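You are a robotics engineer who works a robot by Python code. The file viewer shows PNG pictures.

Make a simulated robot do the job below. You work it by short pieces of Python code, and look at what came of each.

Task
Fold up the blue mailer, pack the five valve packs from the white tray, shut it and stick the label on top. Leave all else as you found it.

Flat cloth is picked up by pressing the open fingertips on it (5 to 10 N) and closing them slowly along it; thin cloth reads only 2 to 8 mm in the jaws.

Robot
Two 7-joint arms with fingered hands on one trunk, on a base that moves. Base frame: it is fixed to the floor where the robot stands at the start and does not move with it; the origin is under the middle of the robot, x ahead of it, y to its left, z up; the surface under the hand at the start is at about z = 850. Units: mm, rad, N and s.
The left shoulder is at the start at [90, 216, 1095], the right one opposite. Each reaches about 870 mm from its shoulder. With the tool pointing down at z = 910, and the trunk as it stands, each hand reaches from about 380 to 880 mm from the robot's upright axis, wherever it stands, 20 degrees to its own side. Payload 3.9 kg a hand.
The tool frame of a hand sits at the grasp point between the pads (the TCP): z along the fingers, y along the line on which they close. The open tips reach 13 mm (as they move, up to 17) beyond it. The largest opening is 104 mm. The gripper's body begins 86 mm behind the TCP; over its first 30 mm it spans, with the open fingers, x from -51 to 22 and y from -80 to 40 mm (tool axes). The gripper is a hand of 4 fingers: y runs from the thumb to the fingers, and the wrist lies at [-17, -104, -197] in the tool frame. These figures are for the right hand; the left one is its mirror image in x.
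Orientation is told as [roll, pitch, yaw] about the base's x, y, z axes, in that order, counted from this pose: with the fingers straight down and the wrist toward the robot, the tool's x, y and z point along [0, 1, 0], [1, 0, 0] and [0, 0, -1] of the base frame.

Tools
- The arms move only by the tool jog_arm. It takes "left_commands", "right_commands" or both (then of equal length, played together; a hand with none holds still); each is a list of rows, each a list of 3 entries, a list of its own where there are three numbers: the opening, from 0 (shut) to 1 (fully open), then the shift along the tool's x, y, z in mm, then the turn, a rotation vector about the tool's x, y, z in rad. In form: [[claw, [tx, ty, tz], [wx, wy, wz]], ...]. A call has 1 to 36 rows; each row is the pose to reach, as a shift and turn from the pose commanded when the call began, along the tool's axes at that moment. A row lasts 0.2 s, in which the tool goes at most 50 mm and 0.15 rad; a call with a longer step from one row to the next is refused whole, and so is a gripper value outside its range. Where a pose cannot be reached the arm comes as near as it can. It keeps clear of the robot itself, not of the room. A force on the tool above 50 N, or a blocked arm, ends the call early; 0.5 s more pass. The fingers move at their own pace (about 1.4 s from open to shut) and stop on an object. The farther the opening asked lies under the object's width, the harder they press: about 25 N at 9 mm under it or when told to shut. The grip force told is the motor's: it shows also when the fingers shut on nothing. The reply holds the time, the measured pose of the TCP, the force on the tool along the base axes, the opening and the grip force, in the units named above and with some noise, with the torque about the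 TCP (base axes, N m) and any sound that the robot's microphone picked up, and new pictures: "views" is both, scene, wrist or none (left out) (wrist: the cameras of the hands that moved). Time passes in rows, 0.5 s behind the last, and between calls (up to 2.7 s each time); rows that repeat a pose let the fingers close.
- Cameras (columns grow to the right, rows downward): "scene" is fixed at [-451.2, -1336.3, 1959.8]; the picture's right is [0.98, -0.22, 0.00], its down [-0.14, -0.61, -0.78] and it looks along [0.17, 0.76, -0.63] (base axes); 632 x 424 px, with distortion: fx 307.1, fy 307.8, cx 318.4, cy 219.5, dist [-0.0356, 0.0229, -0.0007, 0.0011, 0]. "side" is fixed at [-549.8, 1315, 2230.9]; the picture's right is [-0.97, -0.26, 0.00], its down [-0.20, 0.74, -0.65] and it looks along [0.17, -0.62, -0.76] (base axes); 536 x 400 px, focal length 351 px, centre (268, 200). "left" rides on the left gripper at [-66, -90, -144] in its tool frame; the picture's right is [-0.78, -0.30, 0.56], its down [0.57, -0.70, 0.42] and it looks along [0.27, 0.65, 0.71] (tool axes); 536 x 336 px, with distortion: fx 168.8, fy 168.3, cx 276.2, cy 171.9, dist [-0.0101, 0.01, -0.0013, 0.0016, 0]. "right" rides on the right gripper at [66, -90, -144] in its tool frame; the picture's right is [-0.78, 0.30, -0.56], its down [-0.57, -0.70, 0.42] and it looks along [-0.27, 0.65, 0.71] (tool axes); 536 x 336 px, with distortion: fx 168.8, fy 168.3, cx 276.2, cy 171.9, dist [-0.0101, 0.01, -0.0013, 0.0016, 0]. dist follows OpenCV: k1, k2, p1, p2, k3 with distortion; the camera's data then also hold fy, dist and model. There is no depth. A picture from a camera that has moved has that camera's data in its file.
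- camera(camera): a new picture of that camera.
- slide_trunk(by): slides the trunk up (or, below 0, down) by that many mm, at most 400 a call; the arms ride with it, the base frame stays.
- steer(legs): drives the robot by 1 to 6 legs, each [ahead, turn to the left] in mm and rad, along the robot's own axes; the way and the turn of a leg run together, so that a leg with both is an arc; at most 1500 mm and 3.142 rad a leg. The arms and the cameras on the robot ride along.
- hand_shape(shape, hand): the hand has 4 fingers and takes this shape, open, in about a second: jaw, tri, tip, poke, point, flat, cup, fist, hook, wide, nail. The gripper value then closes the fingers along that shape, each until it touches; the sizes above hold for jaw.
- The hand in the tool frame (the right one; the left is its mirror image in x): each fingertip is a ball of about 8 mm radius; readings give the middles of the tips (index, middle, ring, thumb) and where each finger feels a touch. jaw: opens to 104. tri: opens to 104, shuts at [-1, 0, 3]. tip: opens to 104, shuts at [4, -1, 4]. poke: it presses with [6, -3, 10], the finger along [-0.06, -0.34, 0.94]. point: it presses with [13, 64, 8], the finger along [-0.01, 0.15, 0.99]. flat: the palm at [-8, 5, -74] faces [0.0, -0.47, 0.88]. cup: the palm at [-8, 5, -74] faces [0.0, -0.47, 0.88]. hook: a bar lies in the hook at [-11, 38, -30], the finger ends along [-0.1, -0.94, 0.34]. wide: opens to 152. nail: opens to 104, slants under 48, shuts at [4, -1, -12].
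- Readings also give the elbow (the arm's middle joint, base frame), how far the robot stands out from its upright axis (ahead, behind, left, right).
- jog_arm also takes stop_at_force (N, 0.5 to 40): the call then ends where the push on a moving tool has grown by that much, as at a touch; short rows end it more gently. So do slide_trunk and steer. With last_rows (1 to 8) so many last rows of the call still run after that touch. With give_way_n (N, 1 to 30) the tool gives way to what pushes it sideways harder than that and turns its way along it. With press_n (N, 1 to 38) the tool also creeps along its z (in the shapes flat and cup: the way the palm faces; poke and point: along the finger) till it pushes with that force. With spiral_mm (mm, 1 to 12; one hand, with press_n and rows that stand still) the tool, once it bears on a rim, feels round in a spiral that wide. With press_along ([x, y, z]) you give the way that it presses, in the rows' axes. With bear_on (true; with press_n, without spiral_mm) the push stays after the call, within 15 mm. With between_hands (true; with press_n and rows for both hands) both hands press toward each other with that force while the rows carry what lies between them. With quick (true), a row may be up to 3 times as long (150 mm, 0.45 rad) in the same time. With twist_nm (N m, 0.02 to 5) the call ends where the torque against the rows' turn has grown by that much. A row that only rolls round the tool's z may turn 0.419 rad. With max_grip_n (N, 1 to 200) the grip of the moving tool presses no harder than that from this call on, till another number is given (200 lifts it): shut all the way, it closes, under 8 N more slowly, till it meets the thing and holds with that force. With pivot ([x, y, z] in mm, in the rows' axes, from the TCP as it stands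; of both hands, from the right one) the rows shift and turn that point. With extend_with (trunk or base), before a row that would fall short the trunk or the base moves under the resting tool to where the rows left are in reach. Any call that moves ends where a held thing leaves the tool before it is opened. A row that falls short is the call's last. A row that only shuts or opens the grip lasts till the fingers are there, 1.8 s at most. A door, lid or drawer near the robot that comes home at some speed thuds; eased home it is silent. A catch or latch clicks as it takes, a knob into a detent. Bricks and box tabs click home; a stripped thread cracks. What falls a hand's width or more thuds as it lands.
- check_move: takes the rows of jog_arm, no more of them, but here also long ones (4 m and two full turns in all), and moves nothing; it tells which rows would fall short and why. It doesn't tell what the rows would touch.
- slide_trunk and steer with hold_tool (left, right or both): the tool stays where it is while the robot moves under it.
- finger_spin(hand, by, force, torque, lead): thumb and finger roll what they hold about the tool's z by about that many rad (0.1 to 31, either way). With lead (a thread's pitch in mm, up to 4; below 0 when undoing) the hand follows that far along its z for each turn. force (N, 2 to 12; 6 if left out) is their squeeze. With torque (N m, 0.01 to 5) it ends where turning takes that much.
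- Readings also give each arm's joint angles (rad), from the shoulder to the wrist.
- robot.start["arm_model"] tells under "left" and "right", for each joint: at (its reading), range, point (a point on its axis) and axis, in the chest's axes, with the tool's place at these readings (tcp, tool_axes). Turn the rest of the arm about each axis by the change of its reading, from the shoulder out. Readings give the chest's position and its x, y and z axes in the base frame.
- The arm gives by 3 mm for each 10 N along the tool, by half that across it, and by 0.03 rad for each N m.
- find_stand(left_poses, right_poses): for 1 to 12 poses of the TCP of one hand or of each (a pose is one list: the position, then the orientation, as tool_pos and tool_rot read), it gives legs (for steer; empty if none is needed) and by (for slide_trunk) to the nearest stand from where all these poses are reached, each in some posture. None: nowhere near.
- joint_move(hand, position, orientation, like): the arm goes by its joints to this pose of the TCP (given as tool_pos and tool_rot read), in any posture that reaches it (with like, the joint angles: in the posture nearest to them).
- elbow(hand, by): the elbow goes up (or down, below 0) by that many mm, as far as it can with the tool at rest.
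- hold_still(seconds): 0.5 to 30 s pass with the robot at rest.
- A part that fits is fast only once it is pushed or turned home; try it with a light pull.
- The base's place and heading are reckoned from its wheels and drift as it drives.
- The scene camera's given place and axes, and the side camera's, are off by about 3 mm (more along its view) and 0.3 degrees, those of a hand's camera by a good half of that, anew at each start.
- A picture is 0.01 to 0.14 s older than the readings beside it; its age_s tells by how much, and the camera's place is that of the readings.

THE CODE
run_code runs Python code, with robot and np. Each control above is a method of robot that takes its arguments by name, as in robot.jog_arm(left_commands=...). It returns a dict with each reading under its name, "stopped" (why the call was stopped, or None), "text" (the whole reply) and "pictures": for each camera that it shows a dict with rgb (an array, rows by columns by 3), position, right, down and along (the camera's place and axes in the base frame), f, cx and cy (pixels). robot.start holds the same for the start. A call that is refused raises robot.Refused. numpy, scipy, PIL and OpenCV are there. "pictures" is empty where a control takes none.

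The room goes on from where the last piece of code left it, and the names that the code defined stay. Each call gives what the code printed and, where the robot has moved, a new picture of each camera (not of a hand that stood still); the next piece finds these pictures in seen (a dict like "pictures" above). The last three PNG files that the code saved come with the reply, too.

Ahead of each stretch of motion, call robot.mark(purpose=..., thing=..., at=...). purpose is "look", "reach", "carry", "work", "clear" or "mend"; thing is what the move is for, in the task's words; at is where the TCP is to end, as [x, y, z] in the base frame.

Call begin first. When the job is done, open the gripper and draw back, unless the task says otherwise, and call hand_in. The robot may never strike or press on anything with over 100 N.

Request:
begin()

```text
The code runs in /workdir/runs/start0.
clock: 0.0
left_tool_pos: [583.6, -17.0, 1073.2]
left_tool_rot: [0.001, 0.0, -0.001]
left_force: [0.0, -0.2, -1.1]
left_torque: [0.0, -0.04, 0.01]
left_opening: 103.9
left_finger_force: 0.1
left_shape: jaw
left_fingertips: [[-12.5, 60.0, 2.9], [10.7, 60.7, 3.7], [34.9, 59.9, 0.4], [-0.5, -59.8, 0.9]]
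left_joint angles: [1.754, 0.792, -1.091, 1.452, -1.864, 1.56, -2.126]
left_elbow: [350.7, 307.7, 1187.0]
right_tool_pos: [418.5, -439.0, 990.8]
right_tool_rot: [0.0, 0.0, 0.002]
right_force: [-0.2, -0.3, 0.1]
right_torque: [0.05, 0.02, 0.01]
right_opening: 103.5
right_finger_force: 0.1
right_shape: jaw
right_fingertips: [[12.3, 59.0, 3.1], [-10.5, 59.5, 4.0], [-34.7, 59.4, -0.9], [-0.2, -59.7, 1.4]]
right_joint angles: [-0.522, 1.276, 0.915, 2.321, 1.422, -1.424, 0.398]
right_elbow: [2.2, -503.0, 1025.6]
trunk travel left (down, up): [-525.0, 415.0]
robot x, y, heading: [0.3, 1.5, 0.005]
stands out: [661.0, 235.0, 377.0, 569.0]
chest position: [0.5, -0.1, 1072.8]
chest axes: [[1.0, 0.0, -0.0001], [0.0, 1.0, 0.0001], [0.0001, -0.0001, 1.0]]
at 0 s; pictures: scene, right, left, side
```

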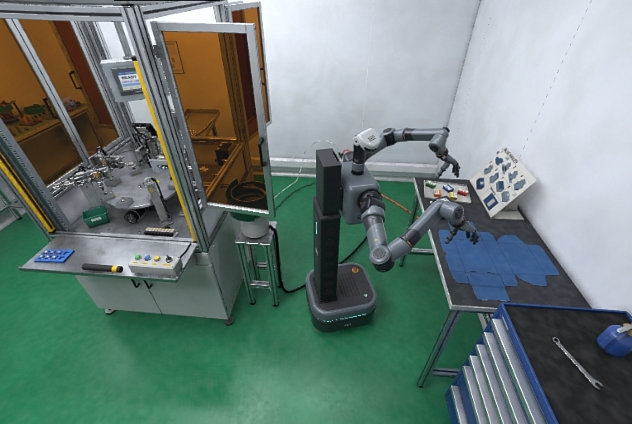

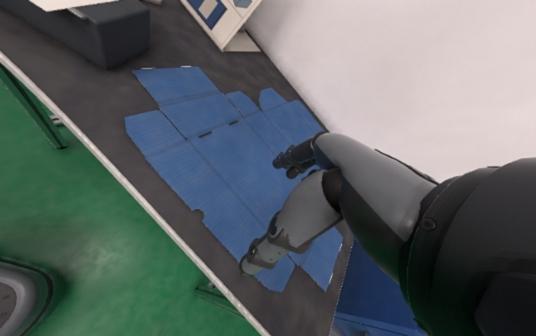

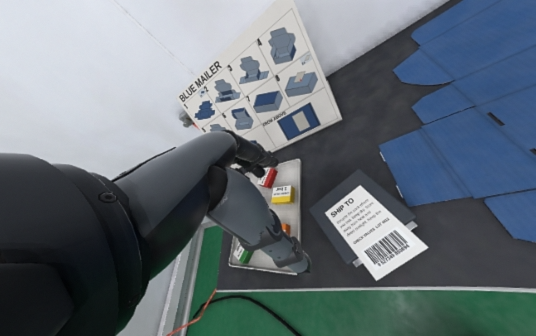

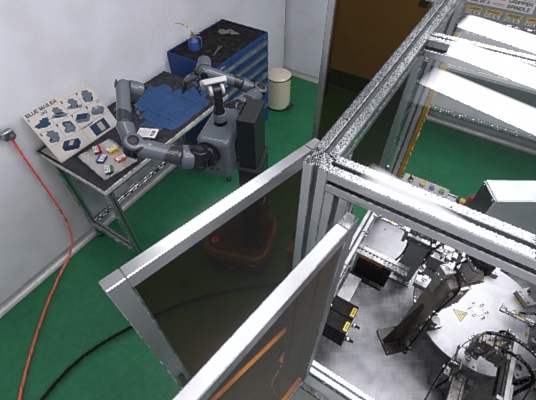

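```python
import cv2, json, os
from PIL import Image
print(robot.start.keys())
for k,v in robot.start['pictures'].items():
    print(k, {a:(b if a!='rgb' else b.shape) for a,b in v.items()})
print(robot.start['arm_model'])
def up(img, box, s, name):
    x0,y0,x1,y1=box
    c=img[y0:y1,x0:x1]
    c=cv2.resize(c,None,fx=s,fy=s,interpolation=cv2.INTER_CUBIC)
    Image.fromarray(c).save(name)
P=robot.start['pictures']
up(P['scene']['rgb'],(400,130,620,330),5,'a.png')
up(P['left']['rgb'],(160,0,440,300),4,'b.png')
up(P['right']['rgb'],(100,30,400,320),4,'c.png')
print(os.listdir('.'))
```

```text
dict_keys(['stopped', 'text', 'clock', 'left_tool_pos', 'left_tool_rot', 'left_force', 'left_torque', 'left_opening', 'left_finger_force', 'left_shape', 'left_fingertips', 'left_joint angles', 'left_elbow', 'right_tool_pos', 'right_tool_rot', 'right_force', 'right_torque', 'right_opening', 'right_finger_force', 'right_shape', 'right_fingertips', 'right_joint angles', 'right_elbow', 'trunk travel left (down, up)', 'robot x, y, heading', 'stands out', 'chest position', 'chest axes', 'pictures', 'arm_model'])
scene {'position': array([ -451.2, -1336.3,  1959.8]), 'right': array([ 0.9765, -0.2157,  0.    ]), 'down': array([-0.1351, -0.6118, -0.7794]), 'along': array([ 0.1681,  0.7611, -0.6265]), 'f': 307.1, 'cx': 318.4, 'cy': 219.5, 'fy': 307.8, 'dist': array([-0.0356,  0.0229, -0.0007,  0.0011,  0.    ]), 'model': 'radial', 'age_s': 0.045, 'rgb': (424, 632, 3)}
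right {'position': array([ 327.2, -373.6, 1134.8]), 'right': array([ 0.2978, -0.7753,  0.557 ]), 'down': array([-0.7004, -0.5739, -0.4244]), 'along': array([ 0.6486, -0.2638, -0.714 ]), 'f': 168.8, 'cx': 276.2, 'cy': 171.9, 'fy': 168.3, 'dist': array([-0.0101,  0.01  , -0.0013,  0.0016,  0.    ]), 'model': 'radial', 'age_s': 0.032, 'rgb': (336, 536, 3)}
left {'position': array([ 494.9,  -83.8, 1216.1]), 'right': array([-0.2957, -0.7757, -0.5575]), 'down': array([-0.7015,  0.5724, -0.4245]), 'along': array([ 0.6484,  0.2656, -0.7135]), 'f': 168.8, 'cx': 276.2, 'cy': 171.9, 'fy': 168.3, 'dist': array([-0.0101,  0.01  , -0.0013,  0.0016,  0.    ]), 'model': 'radial', 'age_s': 0.04, 'rgb': (336, 536, 3)}
side {'position': array([-549.8, 1315. , 2230.9]), 'right': array([-0.9653, -0.2612,  0.    ]), 'down': array([-0.1991,  0.7358, -0.6473]), 'along': array([ 0.1691, -0.6248, -0.7623]), 'f': 350.8, 'cx': 268.0, 'cy': 200.0, 'age_s': 0.043, 'rgb': (400, 536, 3)}
{'left': {'at': [1.75371, 0.7922, -1.09013, 1.45264, -1.86349, 1.55998, -2.12616], 'range': [[-1.15192, 2.96706], [-0.40143, 2.56563], [-2.56563, 2.56563], [0.03491, 2.51327], [-2.86234, 2.86234], [-2.00713, 2.00713], [-3.00197, 3.00197]], 'point': [[69.8, 153.7, 0.1], [90.0, 216.0, 23.2], [165.2, 251.1, 48.6], [350.4, 306.0, 116.2], [421.5, 228.4, 157.5], [478.9, -0.9, 197.6], [512.0, -0.9, 153.7]], 'axis': [[0.0, -0.9554, -0.2954], [-0.182, -0.2905, 0.9394], [-0.8666, -0.4041, -0.2928], [0.3762, -0.1434, -0.9154], [-0.4277, 0.8495, -0.3089], [0.6784, 0.5275, 0.5114], [-0.6019, -0.0001, 0.7985]], 'slides': [False, False, False, False, False, False, False], 'tcp': [583.4, -17.7, 1.1], 'tool_axes': [[-0.0003, 1.0, -0.0001], [1.0, 0.0003, 0.0002], [0.0002, -0.0001, -1.0]]}, 'right': {'at': [-0.52168, 1.27531, 0.91508, 2.32094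, 1.42262, -1.42349, 0.39741], 'range': [[-1.15192, 2.96706], [-0.40143, 2.56563], [-2.56563, 2.56563], [0.03491, 2.51327], [-2.86234, 2.86234], [-2.00713, 2.00713], [-3.00197, 3.00197]], 'point': [[69.8, -153.4, 0.1], [59.6, -222.1, 2.7], [35.4, -303.2, -16.3], [4.3, -502.7, -49.4], [104.6, -488.2, 0.7], [312.9, -456.0, 115.0], [346.0, -455.9, 71.1]], 'axis': [[0.0, -0.9553, 0.2956], [-0.8671, 0.1473, 0.4759], [-0.2795, -0.9347, -0.2198], [-0.4358, -0.0805, 0.8964], [0.8164, 0.3839, 0.4314], [0.3104, -0.9217, 0.2327], [0.6014, 0.0008, -0.7989]], 'slides': [False, False, False, False, False, False, False], 'tcp': [417.3, -439.0, -81.6], 'tool_axes': [[-0.0014, 1.0, 0.0], [1.0, 0.0014, -0.0005], [-0.0005, 0.0, -1.0]]}}
['now.json', '.link', '.new', 'a.png', '.mark', 'c.png', '.shown', 'printed.txt', 'pics', 'b.png']
at 0 s; pictures: a.png, b.png, c.png
```

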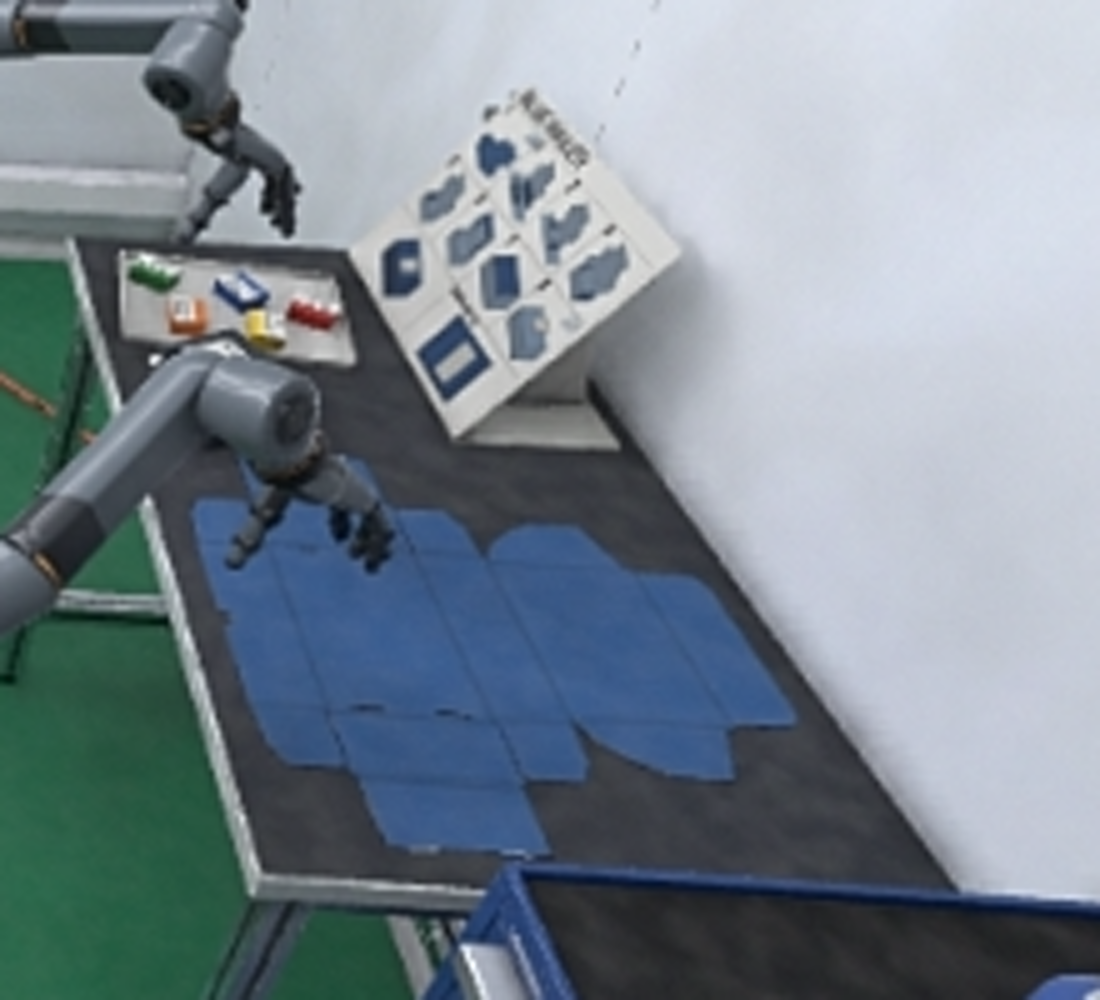

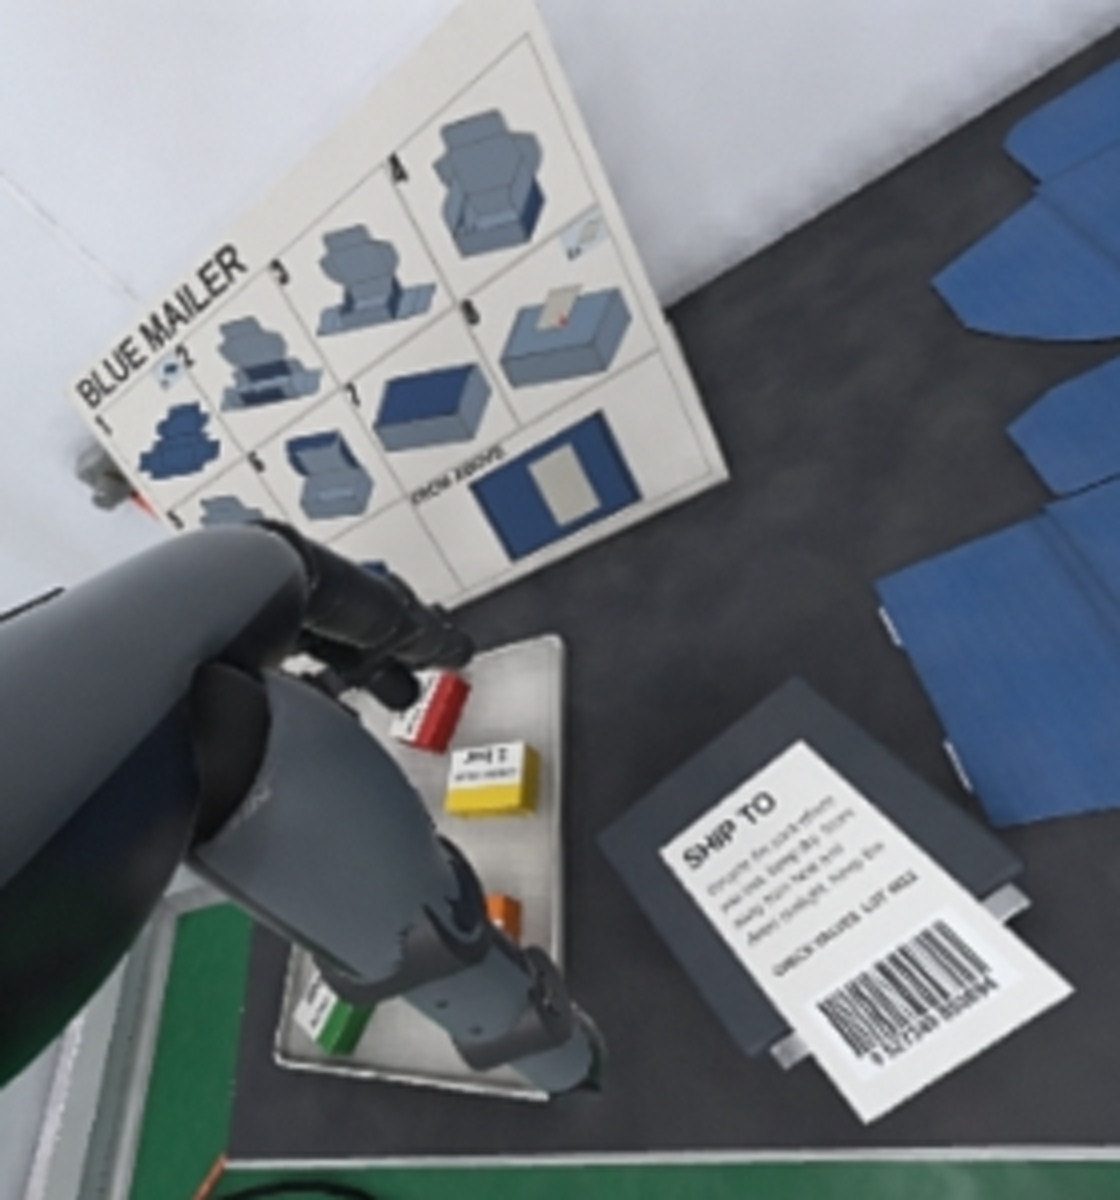

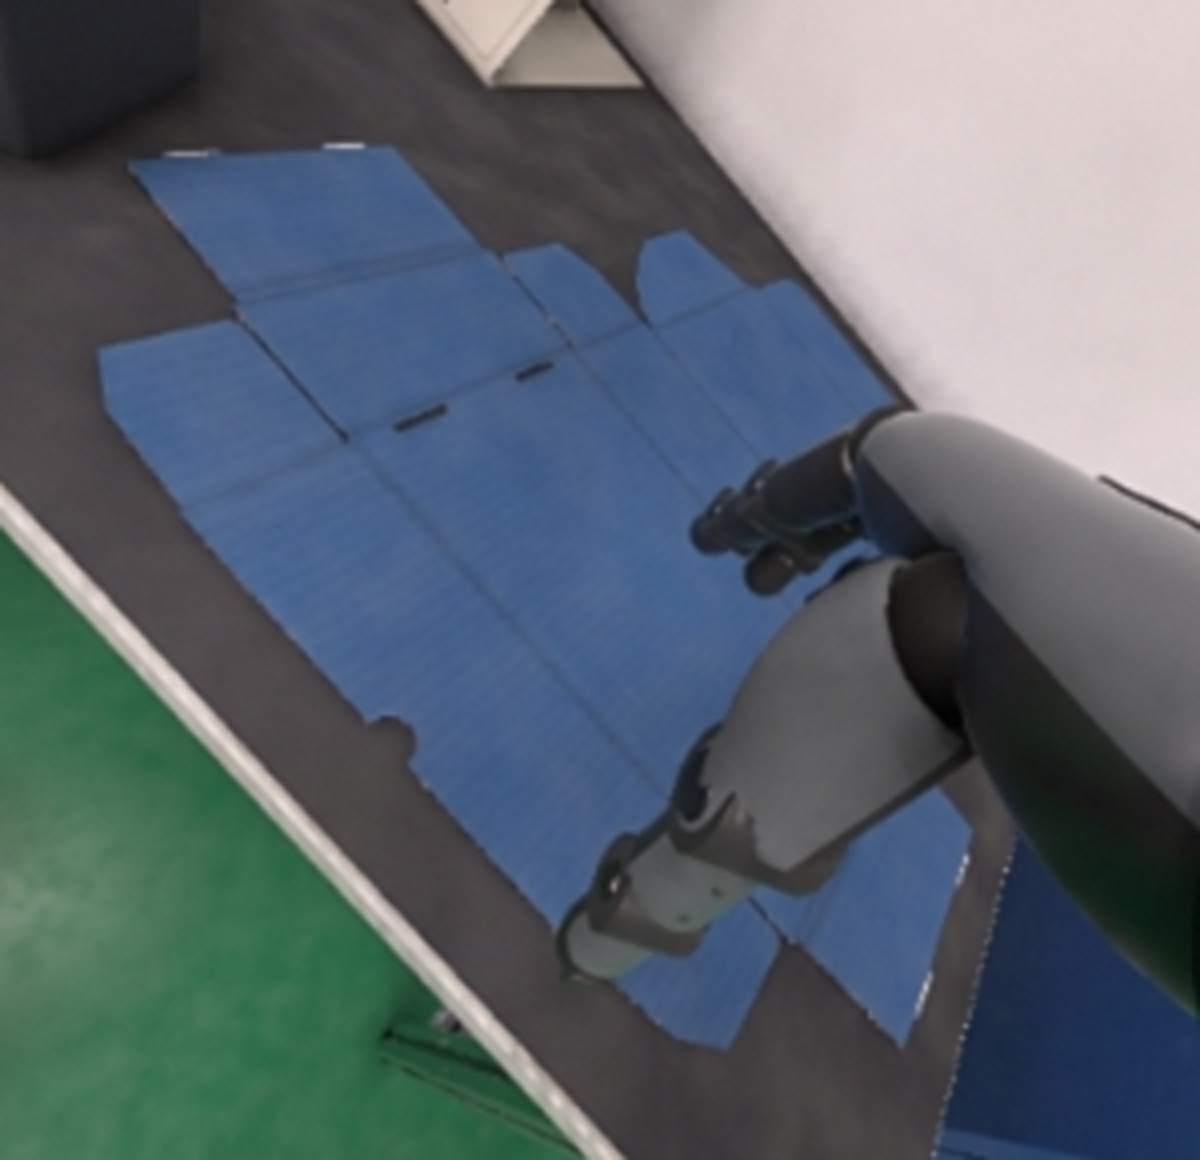

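```python
def camK(c):
    return np.array([[c['f'],0,c['cx']],[0,c.get('fy',c['f']),c['cy']],[0,0,1.]]), np.array(c.get('dist',np.zeros(5)),float)
def camR(c):
    R=np.array([c['right'],c['down'],c['along']],float)
    u,s,vt=np.linalg.svd(R); return u@vt
def proj(c,pts):
    pts=np.asarray(pts,float).reshape(-1,3)
    K,d=camK(c); R=camR(c)
    q=(pts-np.array(c['position']))@R.T
    x=q[:,0]/q[:,2]; y=q[:,1]/q[:,2]
    r2=x*x+y*y
    k=1+d[0]*r2+d[1]*r2*r2+d[4]*r2**3
    xd=x*k+2*d[2]*x*y+d[3]*(r2+2*x*x); yd=y*k+d[2]*(r2+2*y*y)+2*d[3]*x*y
    uv=np.c_[K[0,0]*xd+K[0,2],K[1,1]*yd+K[1,2]]
    uv[q[:,2]<=1]=-1e4
    return uv
def ray(c,uv):
    K,d=camK(c); R=camR(c)
    uv=np.asarray(uv,float).reshape(-1,1,2)
    n=cv2.undistortPointsIter(uv,K,d,None,None,(cv2.TERM_CRITERIA_COUNT|cv2.TERM_CRITERIA_EPS,50,1e-9)).reshape(-1,2)
    v=np.c_[n,np.ones(len(n))]@R
    return v/np.linalg.norm(v,axis=1,keepdims=True)
def onz(c,uv,z):
    v=ray(c,uv); p=np.array(c['position'])
    t=(z-p[2])/v[:,2]
    return p+v*t[:,None]
def tri(obs):
    A=np.zeros((3,3)); b=np.zeros(3)
    for c,uv in obs:
        v=ray(c,uv)[0]; M=np.eye(3)-np.outer(v,v); A+=M; b+=M@np.array(c['position'])
    p=np.linalg.solve(A,b)
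    return p,[np.round(proj(c,p)[0]-uv,1) for c,uv in obs]
def rect(c,xr,yr,z,s=2,grid=50,img=None):
    # picture: up = +x, left = +y
    xs=np.arange(xr[1],xr[0],-1/s); ys=np.arange(yr[1],yr[0],-1/s)
    X,Y=np.meshgrid(xs,ys,indexing='ij')
    uv=proj(c,np.c_[X.ravel(),Y.ravel(),np.full(X.size,z)]).reshape(X.shape+(2,)).astype(np.float32)
    im=cv2.remap(c['rgb'] if img is None else img,uv[...,0],uv[...,1],cv2.INTER_CUBIC)
    im=np.ascontiguousarray(im)
    if grid:
        for x in range(int(np.ceil(xr[0]/grid)*grid),int(xr[1])+1,grid):
            r=int((xr[1]-x)*s)
            for y in range(int(np.ceil(yr[0]/grid)*grid),int(yr[1])+1,grid):
                cc=int((yr[1]-y)*s); cv2.drawMarker(im,(cc,r),(255,255,0),cv2.MARKER_CROSS,7,1)
            cv2.putText(im,str(x),(2,r-2),0,0.45,(255,255,0),1)
        for y in range(int(np.ceil(yr[0]/grid)*grid),int(yr[1])+1,grid):
            cc=int((yr[1]-y)*s); cv2.putText(im,str(y),(cc+2,12),0,0.45,(255,255,0),1)
    return im
def save(im,n): Image.fromarray(np.clip(im,0,255).astype(np.uint8)).save(n)
def avg(name,n=6):
    cs=[robot.camera(camera=name)['pictures'][name] for i in range(n)]
    c=dict(cs[-1]); c['rgb']=np.clip(np.mean([k['rgb'] for k in cs],0)+.5,0,255).astype(np.uint8)
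    c['position']=np.mean([k['position'] for k in cs],0)
    for a in ('right','down','along'): c[a]=np.mean([k[a] for k in cs],0)
    return c
S0={n:avg(n) for n in ('scene','side','left','right')}
save(rect(S0['scene'],(300,1000),(-750,450),850,1.2),'a.png')
save(rect(S0['right'],(300,1000),(-750,50),850,1.6),'b.png')
save(rect(S0['left'],(300,1000),(-550,450),850,1.4),'c.png')
print(robot.camera(camera='scene')['text'])
```

```text
taken
at 0 s; pictures: a.png, b.png, c.png
```

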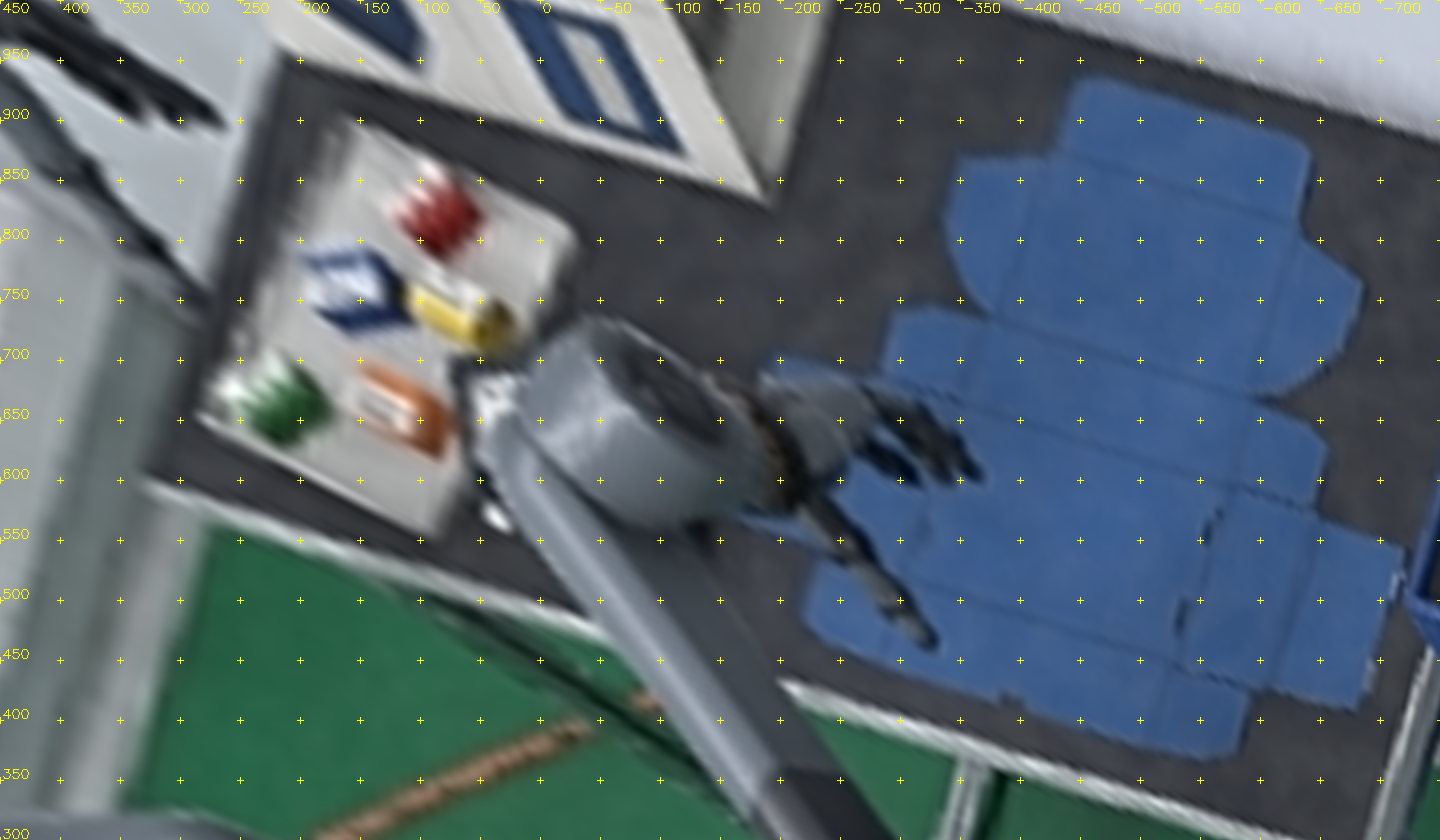

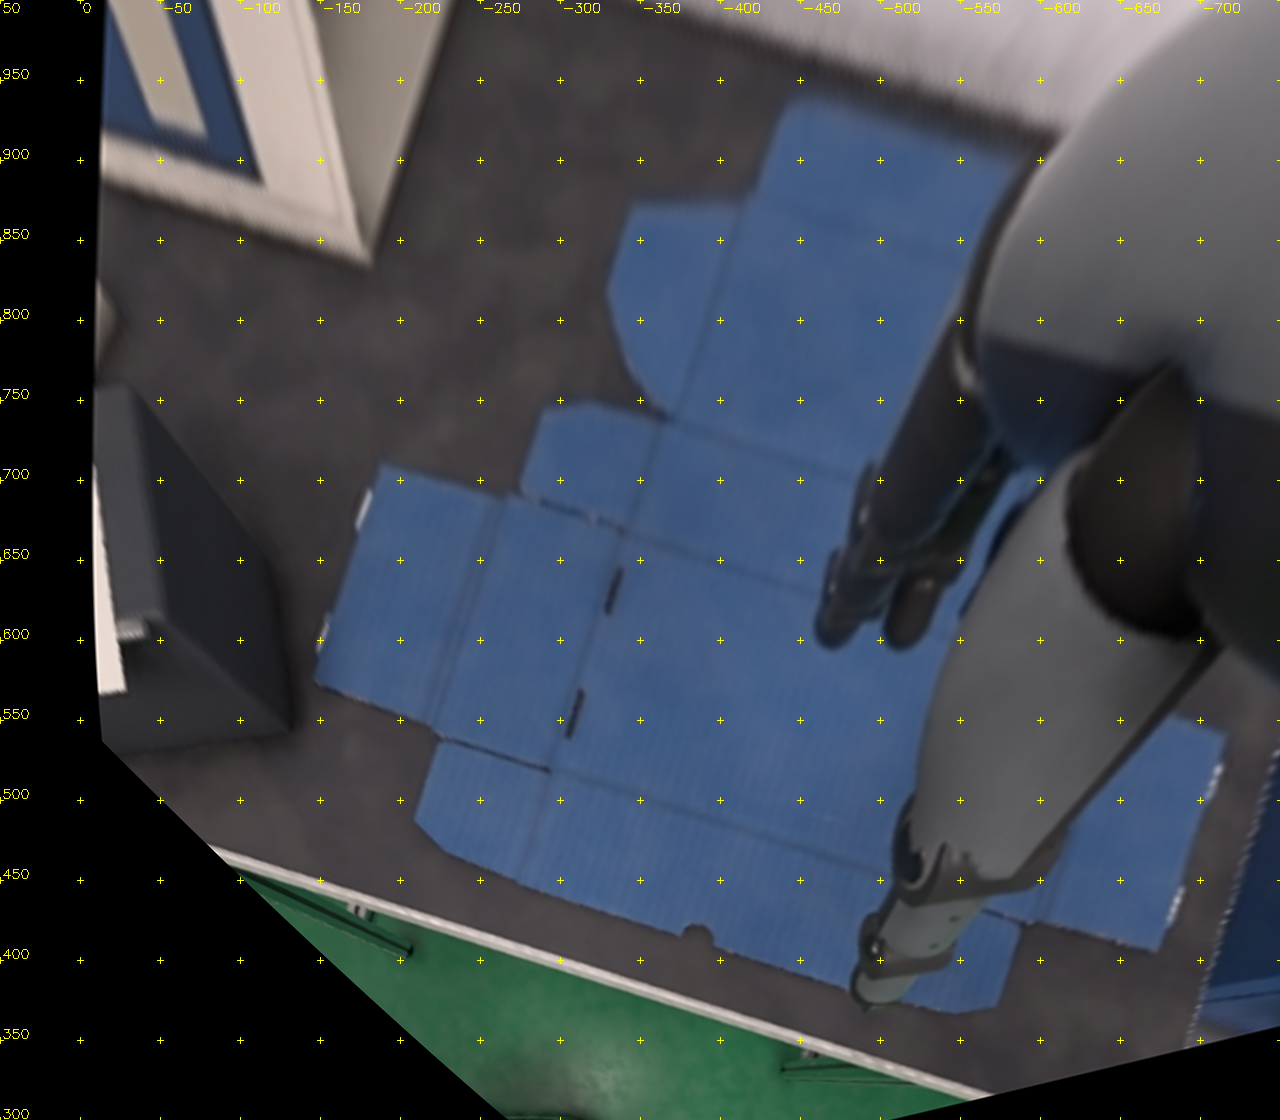

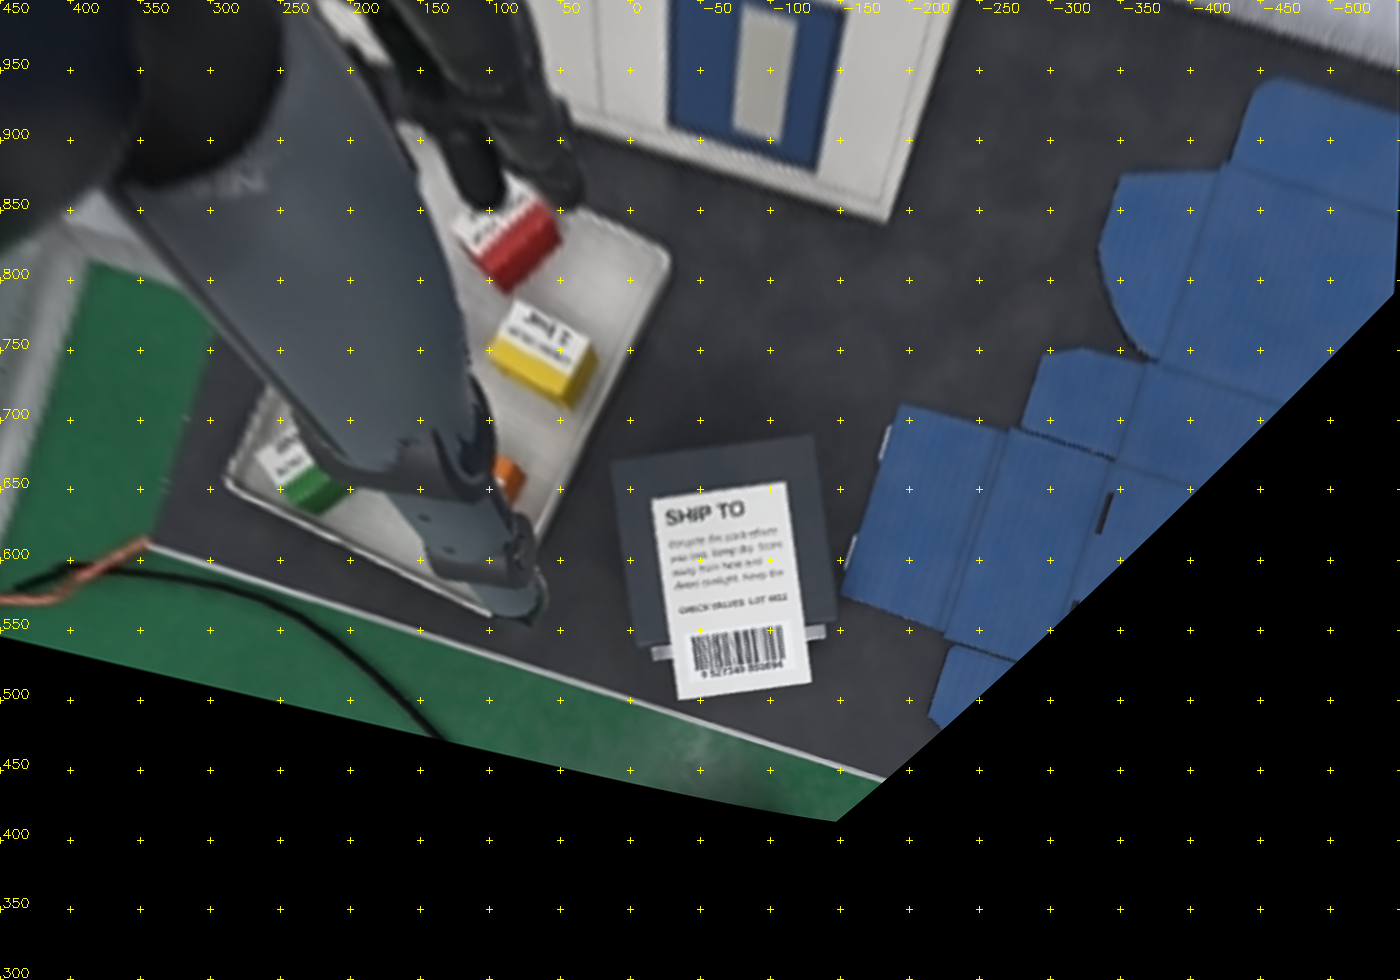

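```python
S0={n:avg(n,16) for n in ('scene','side','left','right')}
up(S0['left']['rgb'],(170,0,350,160),7,'a.png')
up(S0['side']['rgb'],(15,70,175,185),8,'b.png')
up(S0['scene']['rgb'],(460,140,545,225),12,'c.png')
```

```text
at 0 s; pictures: a.png, b.png, c.png
```

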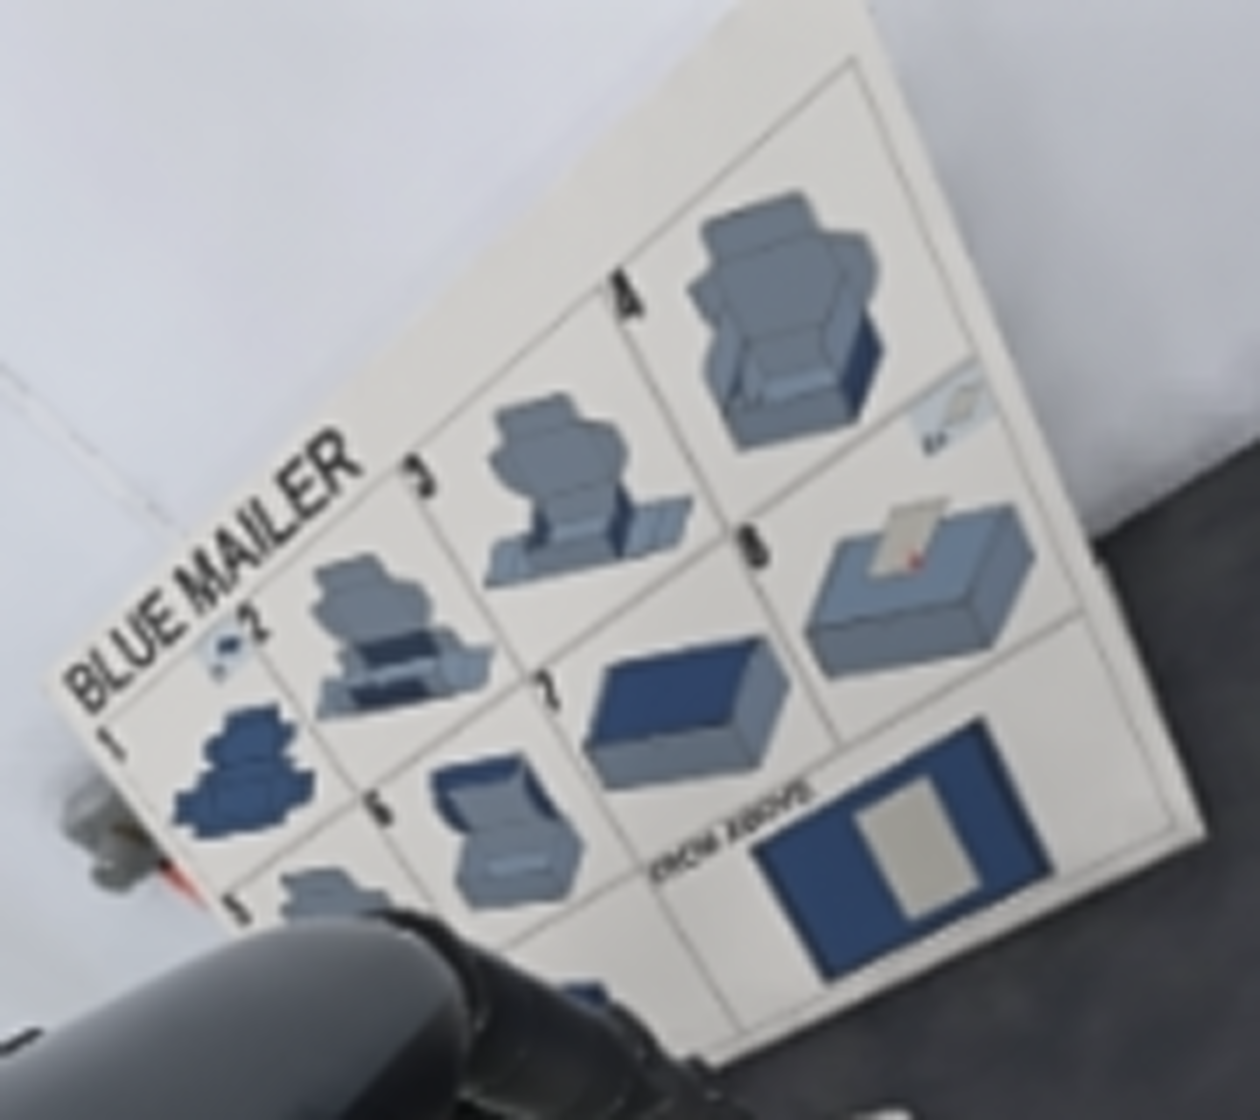

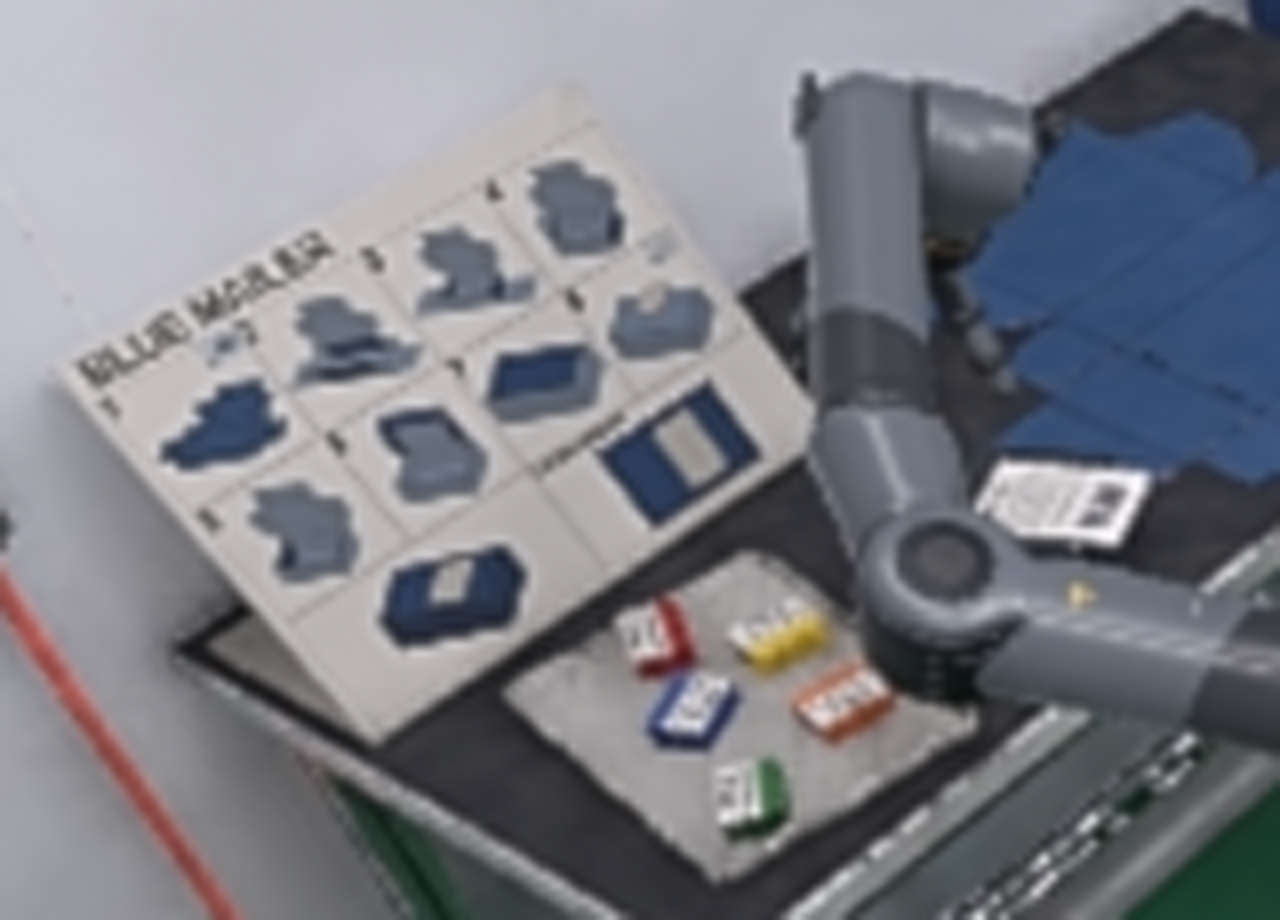

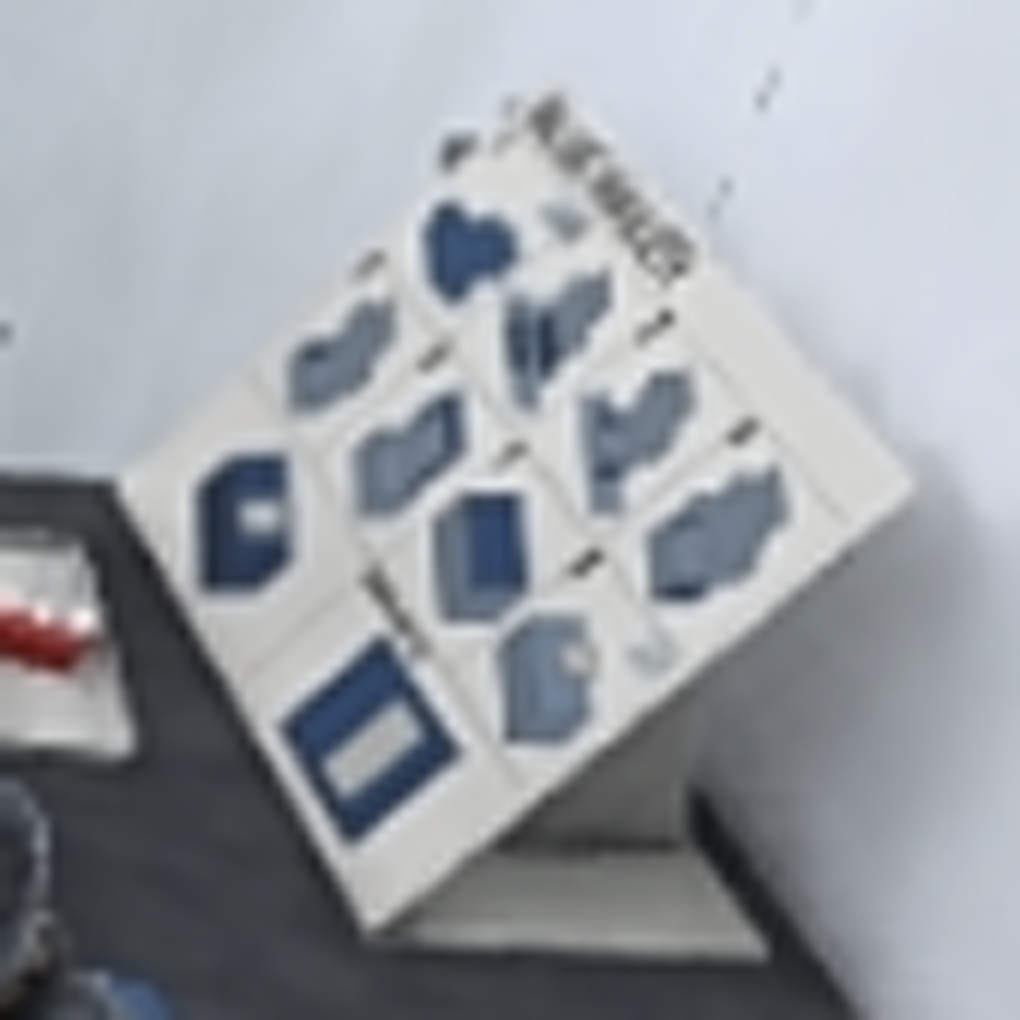

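```python
L=S0['left']; SD=S0['side']; SC=S0['scene']; RT=S0['right']
def un(x,y,box,s): return np.array([box[0]+(x+.5)/s-.5,box[1]+(y+.5)/s-.5])
# corners: TL, TR, BR, BL
TL=tri([(L,un(40,680,(170,0),7)),(SD,un(48,372,(15,70),8)),(SC,un(555,85,(460,140),12))])
TR=tri([(SD,un(565,78,(15,70),8)),(SC,un(918,482,(460,140),12))])
BR=tri([(L,un(1207,838,(170,0),7)),(SC,un(365,935,(460,140),12))])
BL=tri([(SD,un(372,745,(15,70),8)),(SC,un(112,485,(460,140),12))])
for p in (TL,TR,BR,BL): print(p)
def plane_view(c,o,ex,ey,W,H,s):
    u,v=np.meshgrid(np.arange(0,W,1/s),np.arange(0,H,1/s))
    pts=o+u.reshape(-1,1)*ex+v.reshape(-1,1)*ey
    uv=proj(c,pts).reshape(u.shape+(2,)).astype(np.float32)
    return cv2.remap(c['rgb'],uv[...,0],uv[...,1],cv2.INTER_LANCZOS4)
ex=(TR[0]-TL[0]+BR[0]-BL[0])/2; W=np.linalg.norm(ex); ex/=W
ey=(BL[0]-TL[0]+BR[0]-TR[0])/2; H=np.linalg.norm(ey); ey/=H
print(W,H)
save(plane_view(L,TL[0],ex,ey,W,H,3.5),'a.png')
save(plane_view(SD,TL[0],ex,ey,W,H,3),'b.png')
```

```text
(array([1110.29133355,  172.86234607, 1107.90924517]), [array([1.9, 1.5]), array([ 0.2, -0.2]), array([ 0.3, -0.9])])
(array([ 984.78544988, -223.12440455, 1110.1950996 ]), [array([0.3, 0.3]), array([ 0.4, -0.3])])
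(array([ 838.86403439, -182.42193101,  847.32301515]), [array([0.5, 0.9]), array([ 0.4, -0.3])])
(array([964.45431829, 219.8818529 , 845.97930299]), [array([0.3, 0.3]), array([ 0.2, -0.2])])
418.4286787023652 303.4119703095175
at 0 s; pictures: a.png, b.png
```

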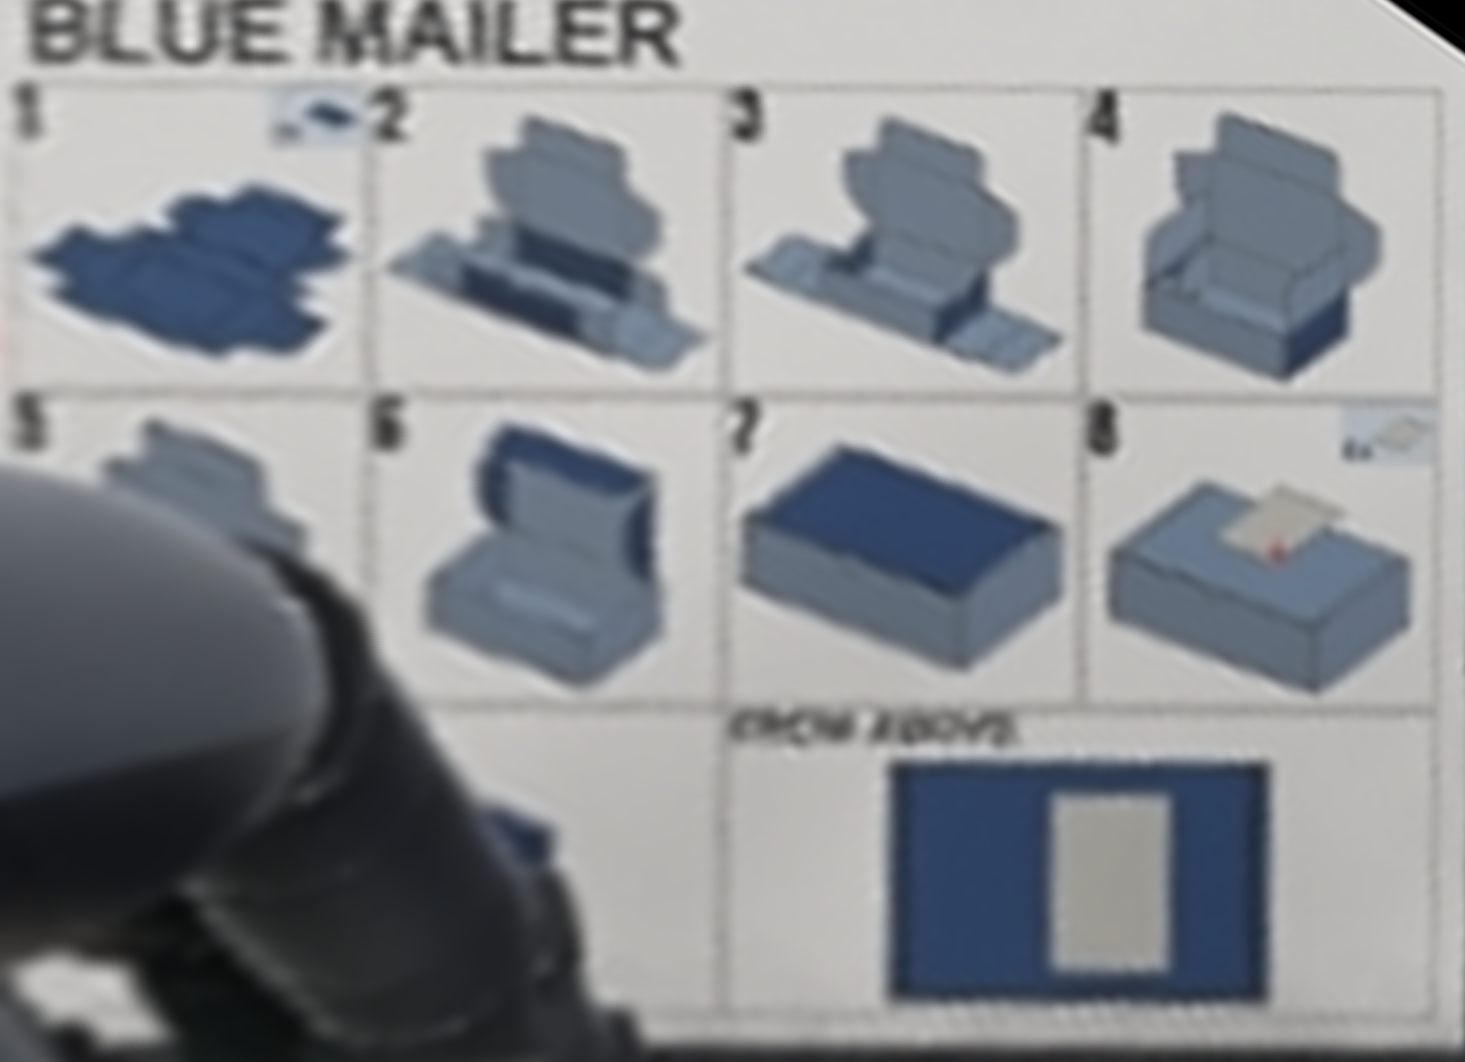

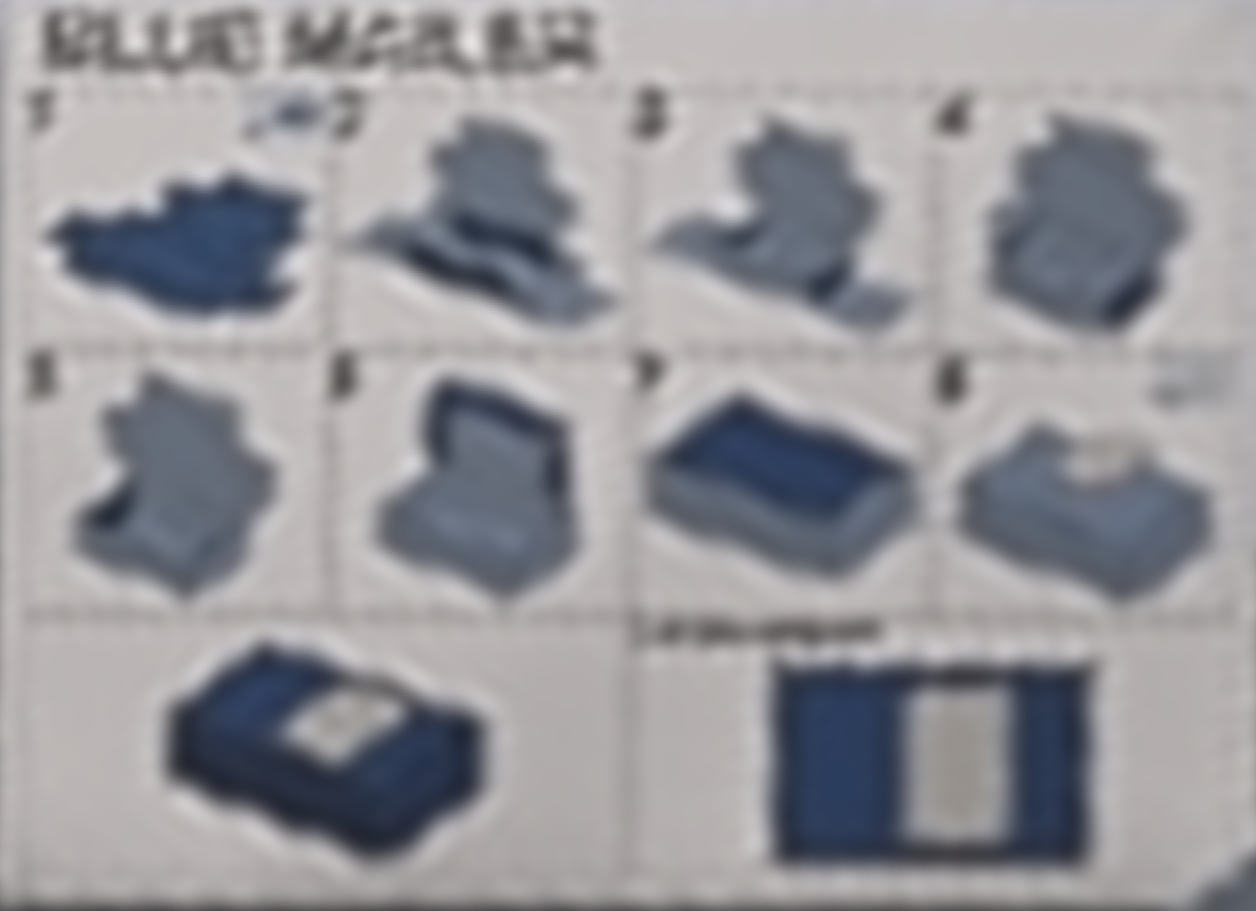

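```python
def rect2(c,o,ang,ur,vr,z,s=2,grid=25,lab=50):
    eu=np.array([np.cos(ang),np.sin(ang)]); ev=np.array([-np.sin(ang),np.cos(ang)])
    us=np.arange(ur[1],ur[0],-1/s); vs=np.arange(vr[1],vr[0],-1/s)
    U,V=np.meshgrid(us,vs,indexing='ij')
    XY=np.array(o[:2])+U.reshape(-1,1)*eu+V.reshape(-1,1)*ev
    uv=proj(c,np.c_[XY,np.full(U.size,z)]).reshape(U.shape+(2,)).astype(np.float32)
    im=np.ascontiguousarray(cv2.remap(c['rgb'],uv[...,0],uv[...,1],cv2.INTER_CUBIC))
    return im
def drawgrid(im,ur,vr,s,grid=25,lab=50):
    im=np.ascontiguousarray(im)
    for x in range(int(np.ceil(ur[0]/grid)*grid),int(ur[1])+1,grid):
        r=int(round((ur[1]-x)*s))
        for y in range(int(np.ceil(vr[0]/grid)*grid),int(vr[1])+1,grid):
            cc=int(round((vr[1]-y)*s)); cv2.drawMarker(im,(cc,r),(255,255,0),cv2.MARKER_CROSS,7 if (x%lab==0 and y%lab==0) else 2,1)
        if x%lab==0: cv2.putText(im,str(x),(2,r-2),0,0.45,(255,255,0),1)
    for y in range(int(np.ceil(vr[0]/lab)*lab),int(vr[1])+1,lab):
        cc=int((vr[1]-y)*s); cv2.putText(im,str(y),(cc+2,12),0,0.45,(255,255,0),1)
    return im
def enh(im,g=2.0,m=70): return np.clip((im.astype(float)-m)*g+110,0,255).astype(np.uint8)
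O=np.array([556,-437.]); A=np.radians(-16.6)
ur=(-200,420); vr=(-320,320)
for c,n in ((RT,'a.png'),(L,'b.png'),(SC,'c.png')):
    save(drawgrid(enh(rect2(c,O,A,ur,vr,851,2)),ur,vr,2),n)
```

```text
at 0 s; pictures: a.png, b.png, c.png
```

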